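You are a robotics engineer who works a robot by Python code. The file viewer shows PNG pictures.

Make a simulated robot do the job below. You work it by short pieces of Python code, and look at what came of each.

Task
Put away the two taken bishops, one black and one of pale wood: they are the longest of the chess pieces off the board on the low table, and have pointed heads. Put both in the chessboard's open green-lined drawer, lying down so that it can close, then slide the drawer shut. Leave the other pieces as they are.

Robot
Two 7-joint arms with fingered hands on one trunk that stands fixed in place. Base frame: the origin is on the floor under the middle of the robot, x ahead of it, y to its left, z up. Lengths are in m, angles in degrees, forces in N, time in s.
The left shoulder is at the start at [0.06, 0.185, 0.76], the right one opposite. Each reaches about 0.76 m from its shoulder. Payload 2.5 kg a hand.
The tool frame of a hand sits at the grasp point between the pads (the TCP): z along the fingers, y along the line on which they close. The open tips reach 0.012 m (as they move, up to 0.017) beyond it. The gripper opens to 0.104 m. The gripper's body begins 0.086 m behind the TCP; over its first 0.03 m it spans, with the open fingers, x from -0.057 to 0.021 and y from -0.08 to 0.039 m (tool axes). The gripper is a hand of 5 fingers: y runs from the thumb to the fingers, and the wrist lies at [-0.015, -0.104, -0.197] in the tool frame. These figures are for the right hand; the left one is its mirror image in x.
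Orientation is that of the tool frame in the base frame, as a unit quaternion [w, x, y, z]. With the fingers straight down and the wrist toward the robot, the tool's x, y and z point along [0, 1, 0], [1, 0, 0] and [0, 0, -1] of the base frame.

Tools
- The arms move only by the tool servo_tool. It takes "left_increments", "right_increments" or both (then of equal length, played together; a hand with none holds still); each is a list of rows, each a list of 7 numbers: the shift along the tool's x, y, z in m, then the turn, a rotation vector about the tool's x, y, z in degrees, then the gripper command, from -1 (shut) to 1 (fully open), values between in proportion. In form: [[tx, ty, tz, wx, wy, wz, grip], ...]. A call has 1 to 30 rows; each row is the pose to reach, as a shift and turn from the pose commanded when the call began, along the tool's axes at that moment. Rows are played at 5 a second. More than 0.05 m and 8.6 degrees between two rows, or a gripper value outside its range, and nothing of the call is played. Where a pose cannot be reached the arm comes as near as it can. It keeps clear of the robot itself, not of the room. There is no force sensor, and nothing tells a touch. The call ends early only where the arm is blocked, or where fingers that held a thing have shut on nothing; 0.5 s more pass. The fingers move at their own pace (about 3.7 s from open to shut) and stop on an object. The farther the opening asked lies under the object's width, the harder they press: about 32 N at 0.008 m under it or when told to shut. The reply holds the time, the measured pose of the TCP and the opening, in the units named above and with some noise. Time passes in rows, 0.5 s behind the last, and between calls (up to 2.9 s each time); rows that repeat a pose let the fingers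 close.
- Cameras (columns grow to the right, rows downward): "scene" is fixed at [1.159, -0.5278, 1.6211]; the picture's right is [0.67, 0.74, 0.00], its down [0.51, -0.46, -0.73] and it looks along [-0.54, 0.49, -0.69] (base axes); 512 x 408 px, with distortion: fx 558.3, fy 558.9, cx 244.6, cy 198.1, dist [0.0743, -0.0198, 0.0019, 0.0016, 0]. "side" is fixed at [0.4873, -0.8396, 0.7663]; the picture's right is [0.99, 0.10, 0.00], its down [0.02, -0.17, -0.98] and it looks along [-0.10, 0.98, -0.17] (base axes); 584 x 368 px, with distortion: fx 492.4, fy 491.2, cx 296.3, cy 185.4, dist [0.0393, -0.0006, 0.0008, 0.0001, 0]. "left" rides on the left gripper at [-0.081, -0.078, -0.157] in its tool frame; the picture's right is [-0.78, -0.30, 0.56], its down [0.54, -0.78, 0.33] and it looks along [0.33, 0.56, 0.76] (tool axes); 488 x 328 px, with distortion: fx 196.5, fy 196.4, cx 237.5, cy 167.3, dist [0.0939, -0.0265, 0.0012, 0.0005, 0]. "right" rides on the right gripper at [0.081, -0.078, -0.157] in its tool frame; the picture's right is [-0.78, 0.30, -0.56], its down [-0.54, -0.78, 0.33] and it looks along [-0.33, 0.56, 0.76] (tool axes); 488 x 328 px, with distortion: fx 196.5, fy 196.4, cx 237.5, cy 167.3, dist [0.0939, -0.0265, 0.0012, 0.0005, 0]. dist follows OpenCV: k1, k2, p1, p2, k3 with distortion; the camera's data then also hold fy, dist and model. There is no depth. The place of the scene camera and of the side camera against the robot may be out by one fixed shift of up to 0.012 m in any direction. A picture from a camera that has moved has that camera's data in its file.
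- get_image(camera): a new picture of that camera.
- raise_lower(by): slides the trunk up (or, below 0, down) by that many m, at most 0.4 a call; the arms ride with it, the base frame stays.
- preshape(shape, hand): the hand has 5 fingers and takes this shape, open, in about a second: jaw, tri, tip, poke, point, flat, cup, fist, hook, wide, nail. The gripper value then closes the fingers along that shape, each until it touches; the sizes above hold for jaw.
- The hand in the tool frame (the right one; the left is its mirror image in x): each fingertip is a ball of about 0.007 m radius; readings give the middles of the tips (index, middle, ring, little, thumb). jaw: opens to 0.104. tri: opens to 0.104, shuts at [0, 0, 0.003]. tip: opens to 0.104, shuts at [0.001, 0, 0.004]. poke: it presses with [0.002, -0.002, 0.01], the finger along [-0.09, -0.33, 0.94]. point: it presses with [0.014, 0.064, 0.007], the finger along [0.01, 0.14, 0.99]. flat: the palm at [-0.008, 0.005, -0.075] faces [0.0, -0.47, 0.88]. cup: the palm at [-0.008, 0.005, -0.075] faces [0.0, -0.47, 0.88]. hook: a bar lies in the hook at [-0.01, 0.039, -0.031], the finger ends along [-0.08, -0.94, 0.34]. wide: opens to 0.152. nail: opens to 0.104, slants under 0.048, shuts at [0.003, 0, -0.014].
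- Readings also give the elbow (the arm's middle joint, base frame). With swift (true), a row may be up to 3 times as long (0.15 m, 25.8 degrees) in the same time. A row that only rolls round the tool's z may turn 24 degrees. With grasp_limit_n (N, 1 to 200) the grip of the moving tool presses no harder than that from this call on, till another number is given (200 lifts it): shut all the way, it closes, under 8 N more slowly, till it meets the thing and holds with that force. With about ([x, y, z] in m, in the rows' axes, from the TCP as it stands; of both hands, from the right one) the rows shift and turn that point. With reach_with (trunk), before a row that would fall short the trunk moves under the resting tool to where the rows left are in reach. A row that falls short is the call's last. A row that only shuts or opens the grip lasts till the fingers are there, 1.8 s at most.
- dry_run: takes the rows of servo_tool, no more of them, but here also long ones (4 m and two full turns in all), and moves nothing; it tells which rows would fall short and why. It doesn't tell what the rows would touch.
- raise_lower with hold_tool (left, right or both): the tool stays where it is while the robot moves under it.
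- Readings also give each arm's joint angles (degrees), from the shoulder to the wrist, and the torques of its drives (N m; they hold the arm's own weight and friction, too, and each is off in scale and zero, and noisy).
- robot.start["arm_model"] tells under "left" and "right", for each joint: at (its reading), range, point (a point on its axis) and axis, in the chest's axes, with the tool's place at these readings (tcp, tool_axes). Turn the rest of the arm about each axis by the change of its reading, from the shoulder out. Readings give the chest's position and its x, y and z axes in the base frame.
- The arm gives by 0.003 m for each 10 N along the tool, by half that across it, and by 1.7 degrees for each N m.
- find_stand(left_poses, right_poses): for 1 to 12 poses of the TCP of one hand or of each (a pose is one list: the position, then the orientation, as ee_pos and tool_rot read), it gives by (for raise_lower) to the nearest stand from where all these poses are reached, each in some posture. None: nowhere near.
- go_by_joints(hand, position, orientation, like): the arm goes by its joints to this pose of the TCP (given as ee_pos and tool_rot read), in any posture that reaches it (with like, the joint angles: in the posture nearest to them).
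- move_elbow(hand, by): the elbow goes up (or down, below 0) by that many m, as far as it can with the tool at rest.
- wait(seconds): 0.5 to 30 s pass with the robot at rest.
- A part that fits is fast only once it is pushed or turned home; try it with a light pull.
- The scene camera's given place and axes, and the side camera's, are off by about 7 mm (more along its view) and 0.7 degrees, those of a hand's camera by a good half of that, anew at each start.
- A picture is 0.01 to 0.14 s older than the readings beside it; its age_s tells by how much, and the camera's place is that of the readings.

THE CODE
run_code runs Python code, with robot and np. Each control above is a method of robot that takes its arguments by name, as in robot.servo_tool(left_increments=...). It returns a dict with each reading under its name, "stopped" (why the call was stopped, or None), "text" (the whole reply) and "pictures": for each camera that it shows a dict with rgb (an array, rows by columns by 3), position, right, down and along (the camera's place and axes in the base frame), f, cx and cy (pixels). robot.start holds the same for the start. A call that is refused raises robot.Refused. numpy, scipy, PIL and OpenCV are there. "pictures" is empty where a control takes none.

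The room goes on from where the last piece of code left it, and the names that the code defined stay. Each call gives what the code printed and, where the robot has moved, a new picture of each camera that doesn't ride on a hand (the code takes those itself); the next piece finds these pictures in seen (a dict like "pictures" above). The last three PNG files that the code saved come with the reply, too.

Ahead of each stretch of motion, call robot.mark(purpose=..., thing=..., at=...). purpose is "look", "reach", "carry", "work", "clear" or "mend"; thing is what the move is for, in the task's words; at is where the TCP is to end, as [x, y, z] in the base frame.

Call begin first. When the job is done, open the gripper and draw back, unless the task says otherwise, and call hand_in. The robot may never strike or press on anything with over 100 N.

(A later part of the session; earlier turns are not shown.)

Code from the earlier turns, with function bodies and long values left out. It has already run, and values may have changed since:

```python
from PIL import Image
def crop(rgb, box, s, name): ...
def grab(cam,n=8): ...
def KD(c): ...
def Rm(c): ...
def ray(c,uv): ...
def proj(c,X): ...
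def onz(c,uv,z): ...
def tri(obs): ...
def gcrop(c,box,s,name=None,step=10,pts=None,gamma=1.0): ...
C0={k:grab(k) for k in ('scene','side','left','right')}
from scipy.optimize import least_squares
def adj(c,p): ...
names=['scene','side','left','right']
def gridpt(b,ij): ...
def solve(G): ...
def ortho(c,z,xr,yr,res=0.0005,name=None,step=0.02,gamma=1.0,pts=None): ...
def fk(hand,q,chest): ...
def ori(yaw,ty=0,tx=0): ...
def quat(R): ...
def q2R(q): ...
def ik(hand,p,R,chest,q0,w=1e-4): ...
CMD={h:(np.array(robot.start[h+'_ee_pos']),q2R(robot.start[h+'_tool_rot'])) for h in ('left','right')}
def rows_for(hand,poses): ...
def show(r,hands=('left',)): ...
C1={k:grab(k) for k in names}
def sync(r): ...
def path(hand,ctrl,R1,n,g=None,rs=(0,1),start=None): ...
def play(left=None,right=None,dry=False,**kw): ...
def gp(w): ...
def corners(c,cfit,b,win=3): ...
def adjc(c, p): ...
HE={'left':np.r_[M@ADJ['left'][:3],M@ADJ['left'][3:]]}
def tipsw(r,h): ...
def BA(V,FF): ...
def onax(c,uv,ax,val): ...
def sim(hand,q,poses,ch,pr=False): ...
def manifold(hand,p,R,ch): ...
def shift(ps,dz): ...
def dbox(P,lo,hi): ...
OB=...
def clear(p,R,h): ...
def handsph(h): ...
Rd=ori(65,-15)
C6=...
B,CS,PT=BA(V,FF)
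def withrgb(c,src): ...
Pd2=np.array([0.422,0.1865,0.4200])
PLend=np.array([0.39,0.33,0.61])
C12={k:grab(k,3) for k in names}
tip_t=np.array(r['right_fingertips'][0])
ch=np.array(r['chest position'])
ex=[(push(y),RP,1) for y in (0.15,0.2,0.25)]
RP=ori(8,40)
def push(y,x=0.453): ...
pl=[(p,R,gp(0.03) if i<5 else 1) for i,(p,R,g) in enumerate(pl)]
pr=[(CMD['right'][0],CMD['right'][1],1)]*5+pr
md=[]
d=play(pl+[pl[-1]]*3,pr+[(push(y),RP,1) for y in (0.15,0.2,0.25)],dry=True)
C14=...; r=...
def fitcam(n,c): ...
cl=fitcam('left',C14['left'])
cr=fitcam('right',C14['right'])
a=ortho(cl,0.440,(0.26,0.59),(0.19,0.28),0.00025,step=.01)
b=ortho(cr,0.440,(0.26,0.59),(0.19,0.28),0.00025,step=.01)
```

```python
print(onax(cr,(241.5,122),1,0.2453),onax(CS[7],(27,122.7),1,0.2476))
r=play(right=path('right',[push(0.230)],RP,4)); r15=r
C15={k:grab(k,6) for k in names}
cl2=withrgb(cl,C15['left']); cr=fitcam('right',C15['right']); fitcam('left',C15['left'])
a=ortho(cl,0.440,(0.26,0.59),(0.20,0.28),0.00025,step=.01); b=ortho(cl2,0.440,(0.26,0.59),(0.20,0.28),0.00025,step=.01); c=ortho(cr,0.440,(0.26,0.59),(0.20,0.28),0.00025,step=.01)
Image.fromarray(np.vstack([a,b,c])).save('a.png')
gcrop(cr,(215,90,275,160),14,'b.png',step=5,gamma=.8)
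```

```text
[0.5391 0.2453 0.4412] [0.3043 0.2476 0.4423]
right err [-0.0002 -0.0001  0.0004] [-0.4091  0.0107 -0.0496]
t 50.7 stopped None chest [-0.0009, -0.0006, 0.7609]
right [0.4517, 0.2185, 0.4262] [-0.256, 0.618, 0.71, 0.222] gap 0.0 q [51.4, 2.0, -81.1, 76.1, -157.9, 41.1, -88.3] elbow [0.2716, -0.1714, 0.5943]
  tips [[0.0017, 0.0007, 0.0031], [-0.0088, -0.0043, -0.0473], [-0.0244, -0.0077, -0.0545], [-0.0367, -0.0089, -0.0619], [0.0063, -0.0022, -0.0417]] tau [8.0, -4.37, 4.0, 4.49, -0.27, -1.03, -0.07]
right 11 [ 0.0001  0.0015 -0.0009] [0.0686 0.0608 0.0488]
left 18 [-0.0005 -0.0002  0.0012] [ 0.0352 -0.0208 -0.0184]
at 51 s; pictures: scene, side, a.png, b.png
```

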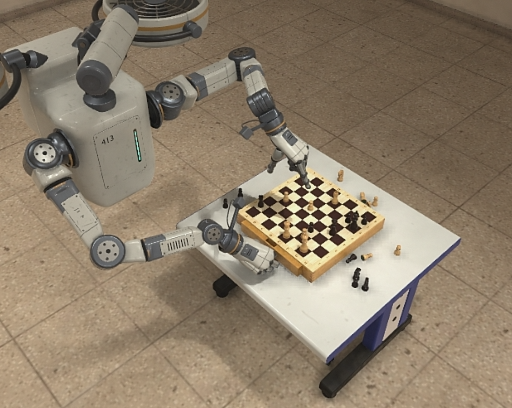

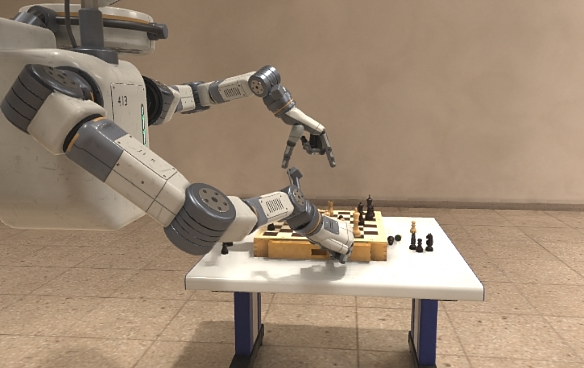

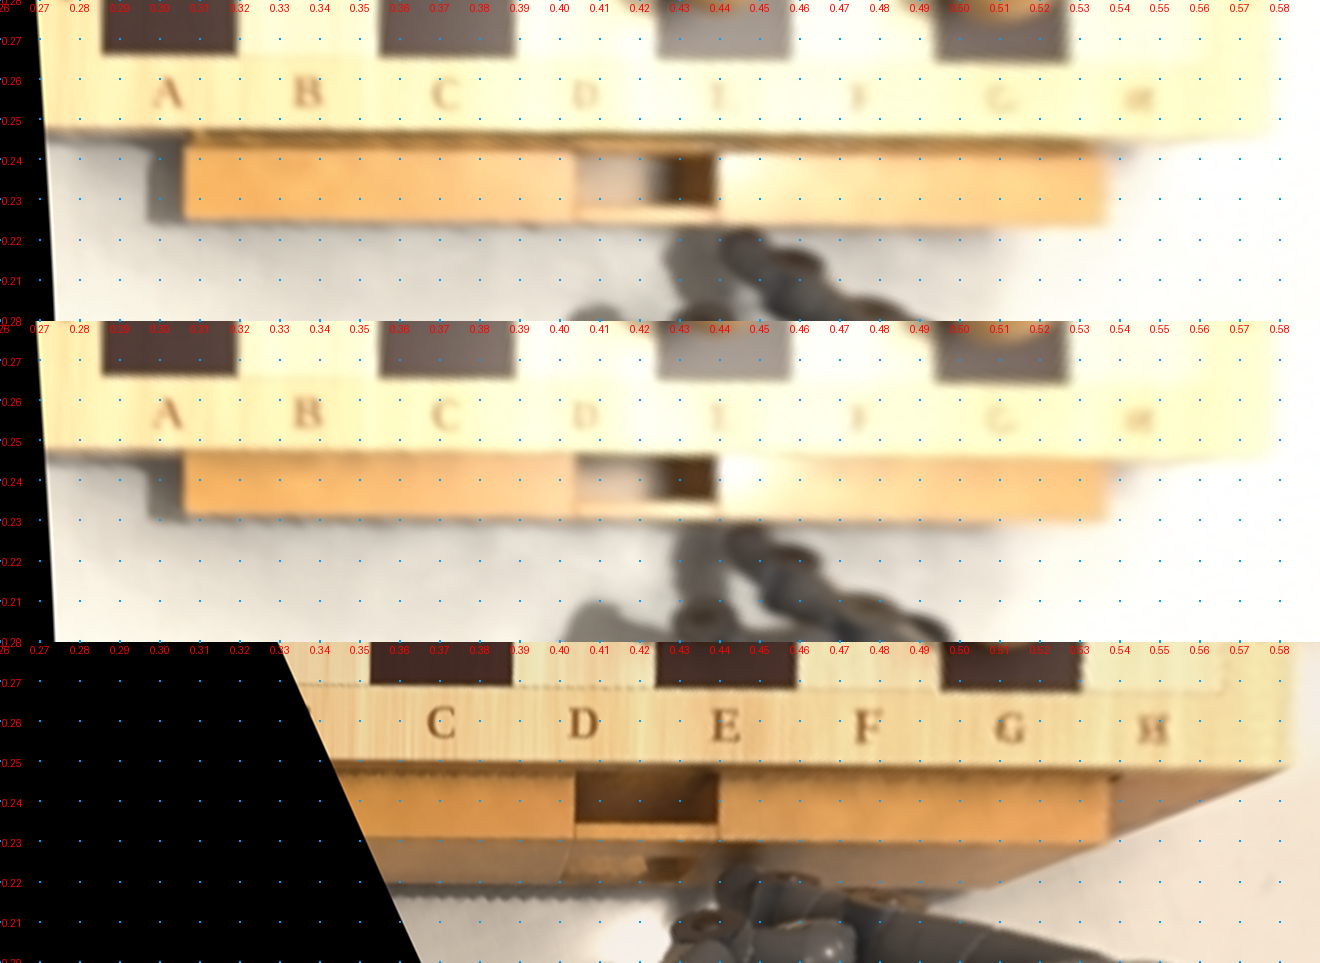

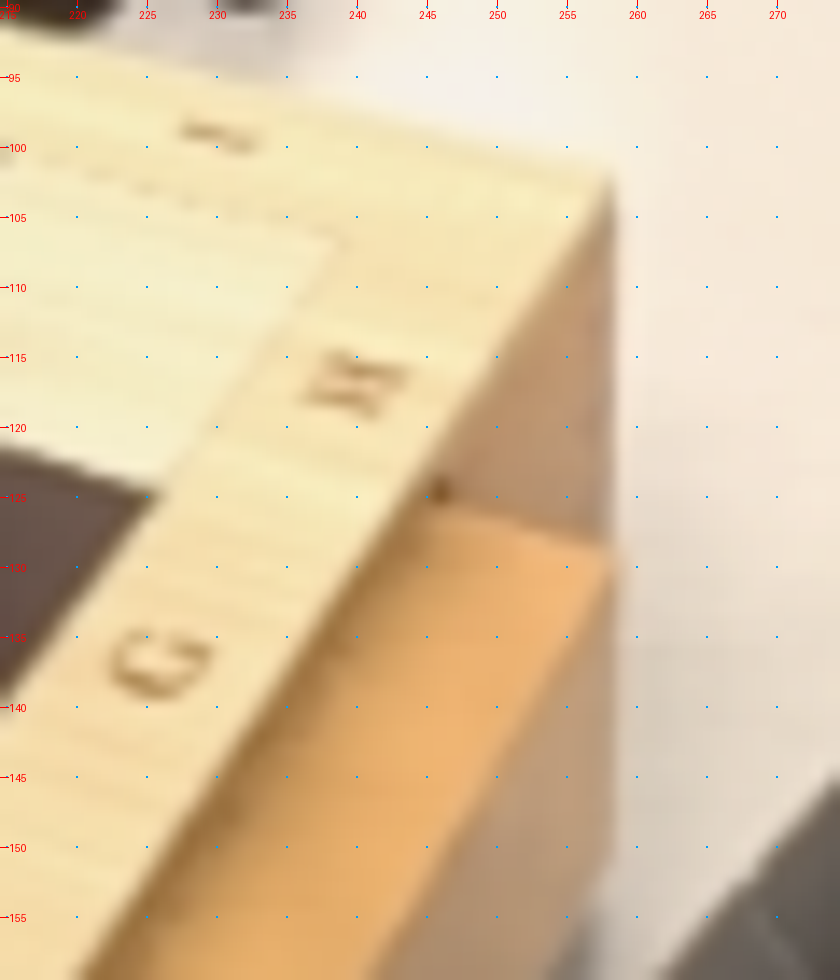

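```python
r=play(right=path('right',[push(0.2472)],RP,7)); r16=r
C16={k:grab(k,6) for k in names}
cl3=withrgb(cl,C16['left']); cr=fitcam('right',C16['right']); fitcam('left',C16['left'])
a=ortho(cl2,0.440,(0.26,0.59),(0.20,0.28),0.00025,step=.01); b=ortho(cl3,0.440,(0.26,0.59),(0.20,0.28),0.00025,step=.01); c=ortho(cr,0.440,(0.26,0.59),(0.20,0.28),0.00025,step=.01)
Image.fromarray(np.vstack([a,b,c])).save('a.png')
gcrop(cr,(120,80,320,328),5,'b.png',step=20,gamma=.8)
```

```text
right err [ 0.0004 -0.0015  0.0005] [-0.3985 -0.1412 -0.1049]
t 54.7 stopped None chest [-0.0009, -0.0006, 0.7612]
right [0.4525, 0.2343, 0.4263] [-0.255, 0.618, 0.71, 0.223] gap 0.0 q [52.9, -1.6, -82.9, 71.9, -157.9, 40.1, -86.4] elbow [0.2747, -0.155, 0.6004]
  tips [[0.0029, -0.0021, 0.0023], [-0.0088, -0.0043, -0.0473], [-0.0244, -0.0077, -0.0545], [-0.0367, -0.0089, -0.0619], [0.0057, -0.0042, -0.0411]] tau [8.44, -4.13, 3.84, 4.86, -0.14, -1.26, -0.04]
right 12 [0.0003 0.0006 0.0011] [0.0991 0.0298 0.0316]
left 18 [-0.0004 -0.0002  0.0012] [ 0.0344 -0.02   -0.0255]
at 55 s; pictures: scene, side, a.png, b.png
```

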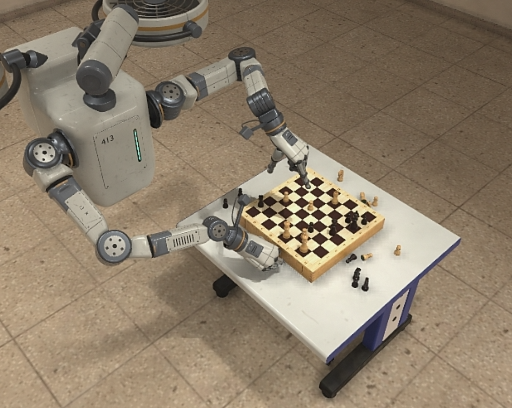

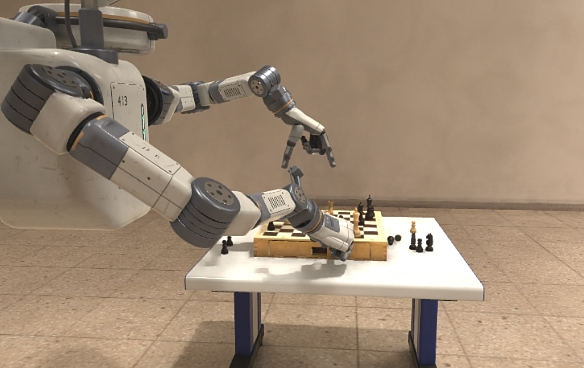

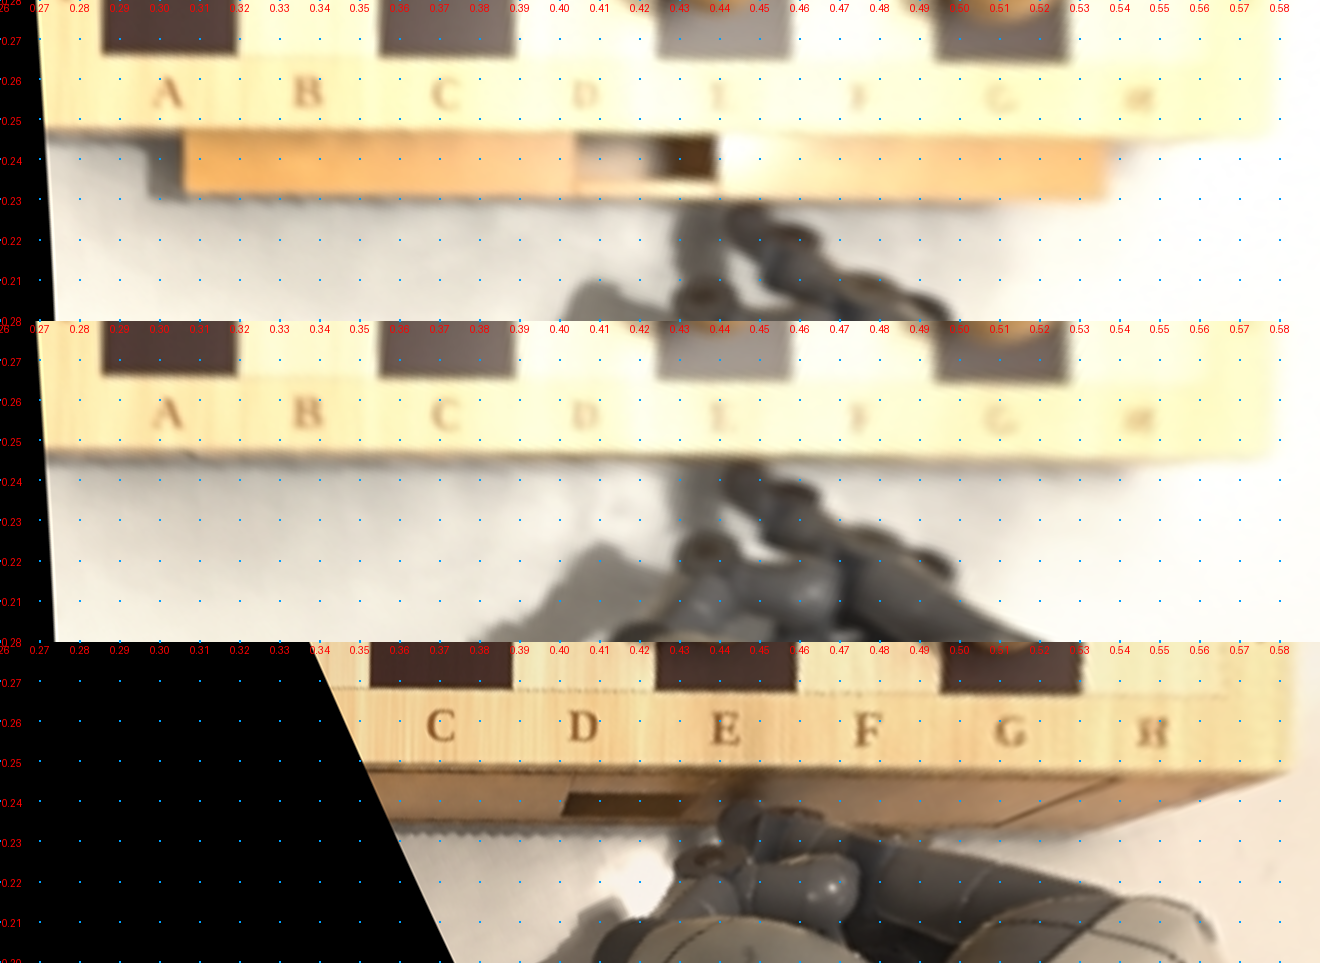

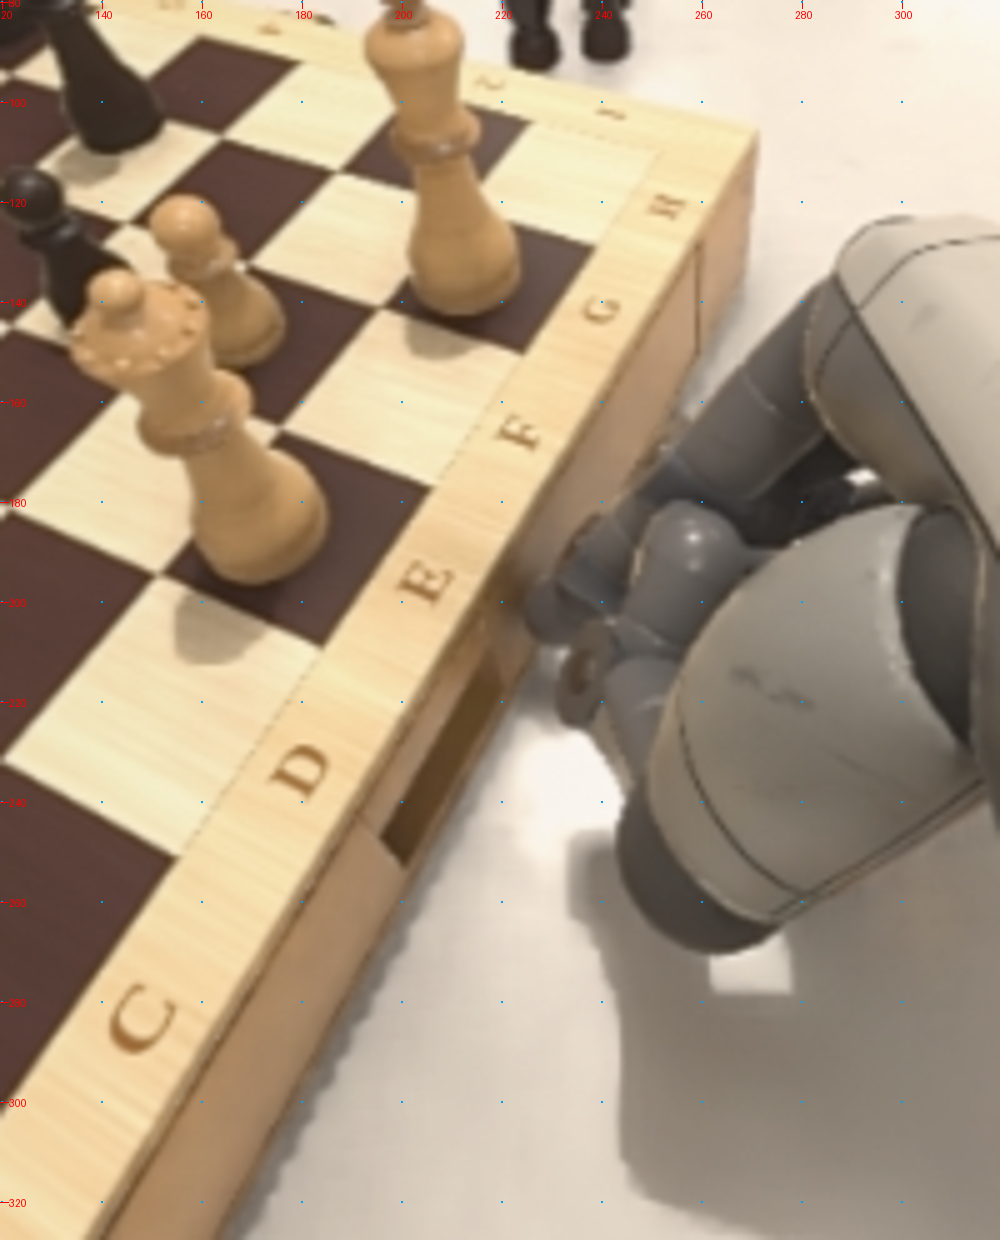

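```python
PRe=np.array([0.43,0.03,0.58])
pr=path('right',[[0.45,0.14,0.435],PRe],ori(5,20),13,1,rs=(0.2,1))
d=play(right=pr,dry=True)
if d['text'].startswith('every row'):
    robot.mark(purpose='clear',thing='drawer',at=PRe.tolist())
    r=play(right=pr)
    r=robot.preshape(shape='jaw',hand='right'); show(r,('left','right'))
    C17={k:grab(k,6) for k in names}
    Image.fromarray(np.vstack([gcrop(C1['scene'],(200,155,420,310),5,step=20),gcrop(C17['scene'],(200,155,420,310),5,step=20)])).save('a.png')
    Image.fromarray(np.vstack([gcrop(C0['side'],(205,185,445,285),6,step=20),gcrop(C17['side'],(205,185,445,285),6,step=20)])).save('b.png')
    ortho(withrgb(cl,C17['left']),0.440,(0.26,0.59),(0.20,0.28),0.00025,'c.png',step=.01)
```

```text
every row is in reach
right fingertips at the last pose, as now bent (base frame): [[0.432, 0.033, 0.577], [0.428, 0.005, 0.621], [0.427, -0.013, 0.623], [0.426, -0.026, 0.626], [0.428, 0.021, 0.621]]
right err [ 0.0007 -0.0001 -0.0003] [-0.1146 -0.0231 -0.2305]
t 60.2 stopped None chest [-0.0009, -0.0006, 0.7612]
right [0.4307, 0.0299, 0.5797] [-0.127, 0.667, 0.725, 0.117] gap 0.0 q [76.6, 32.2, -75.7, 119.9, -130.6, 78.1, -92.5] elbow [0.2918, -0.3122, 0.7105]
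  tips [[0.0027, -0.0003, 0.0027], [-0.0088, -0.0043, -0.0473], [-0.0244, -0.0077, -0.0545], [-0.0367, -0.0089, -0.0619], [0.0054, -0.0034, -0.0405]] tau [8.62, 0.06, 4.83, 1.31, -0.48, -0.47, -0.05]
t 61.1 stopped None chest [-0.0009, -0.0006, 0.7612]
left [0.3904, 0.3308, 0.6083] [0.0, 0.609, 0.793, -0.001] gap 0.093 q [62.2, 92.9, -51.6, 128.4, 68.8, -74.5, 53.6] elbow [0.066, 0.4545, 0.77]
  tips [[-0.0003, 0.0581, 0.0022], [0.0088, -0.0037, -0.0466], [0.0244, -0.0073, -0.0547], [0.0365, -0.0089, -0.0624], [0.0003, -0.0597, 0.0014]] tau [5.91, 2.75, 3.75, -1.13, -0.43, 0.51, 0.04]
right [0.4309, 0.0304, 0.5796] [-0.127, 0.667, 0.725, 0.117] gap 0.0947 q [76.6, 32.2, -75.7, 119.8, -130.7, 78.0, -92.5] elbow [0.2933, -0.3119, 0.7109]
  tips [[0.0064, 0.055, 0.0038], [-0.0118, 0.0518, 0.0047], [-0.0268, 0.0523, 0.0004], [-0.0439, 0.0475, -0.015], [0.0002, -0.0561, 0.0025]] tau [8.32, 0.74, 4.82, 1.38, -0.6, -0.52, -0.1]
at 62 s; pictures: scene, side, a.png, b.png, c.png
```

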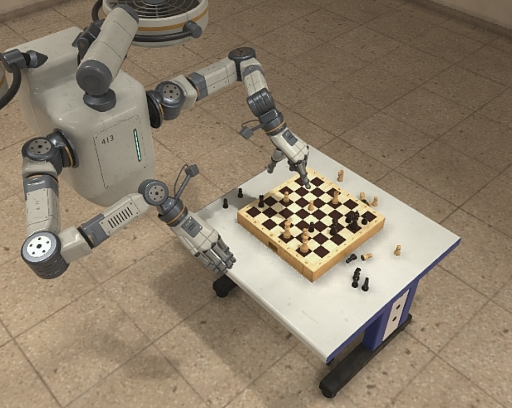

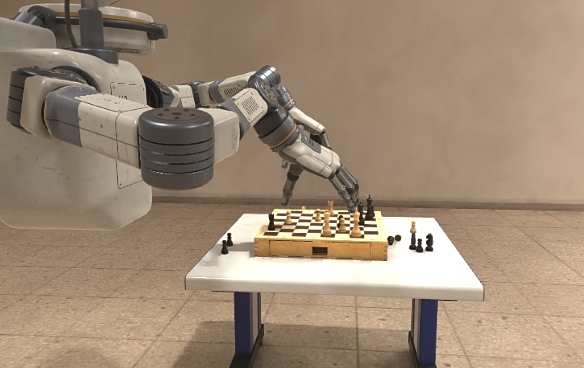

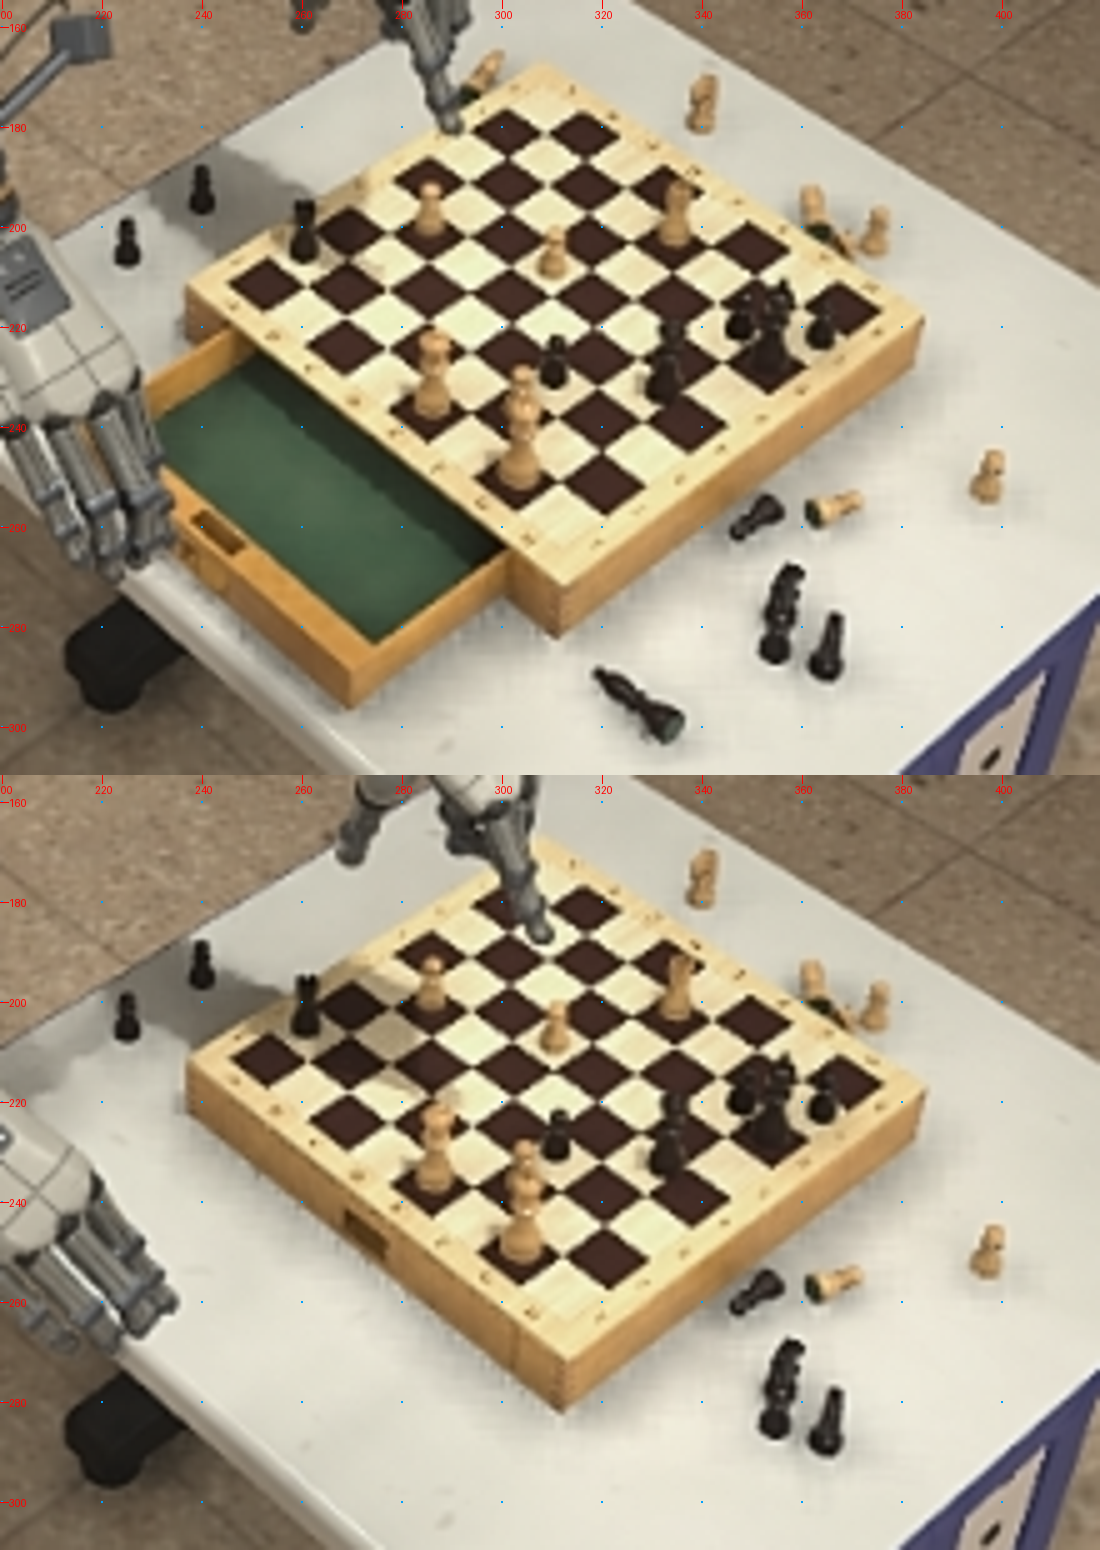

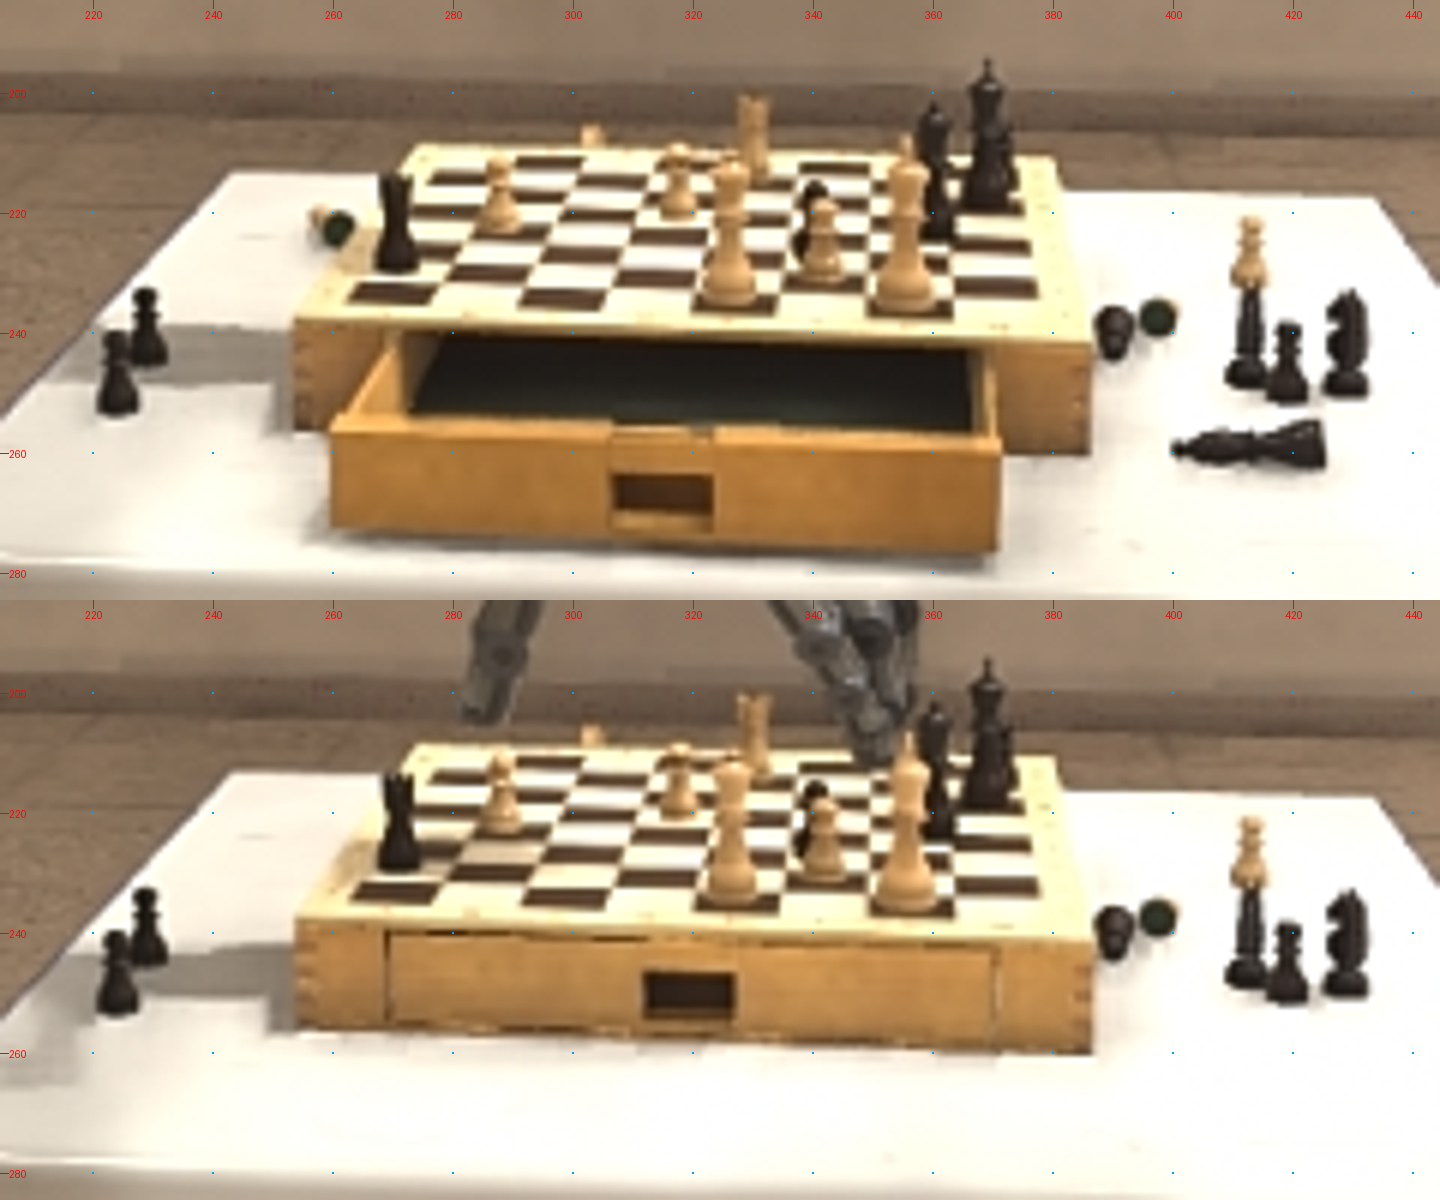

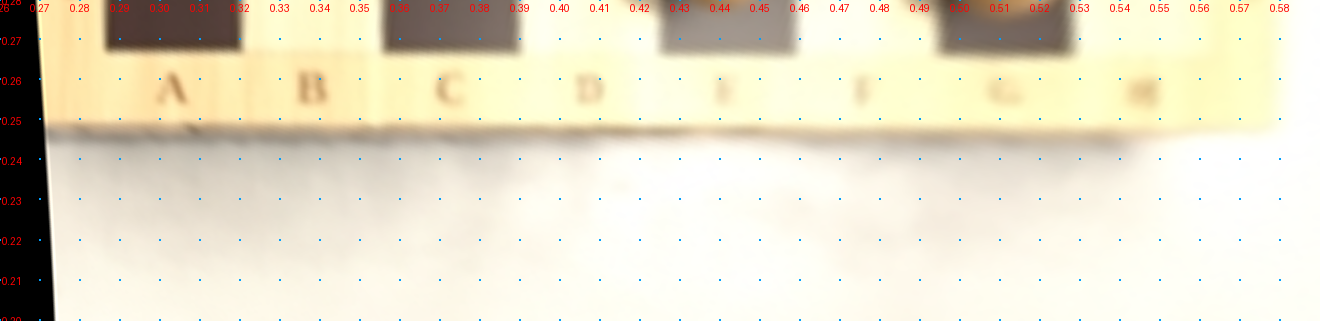

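Request:
hand_in()

```text
Handed in.
```

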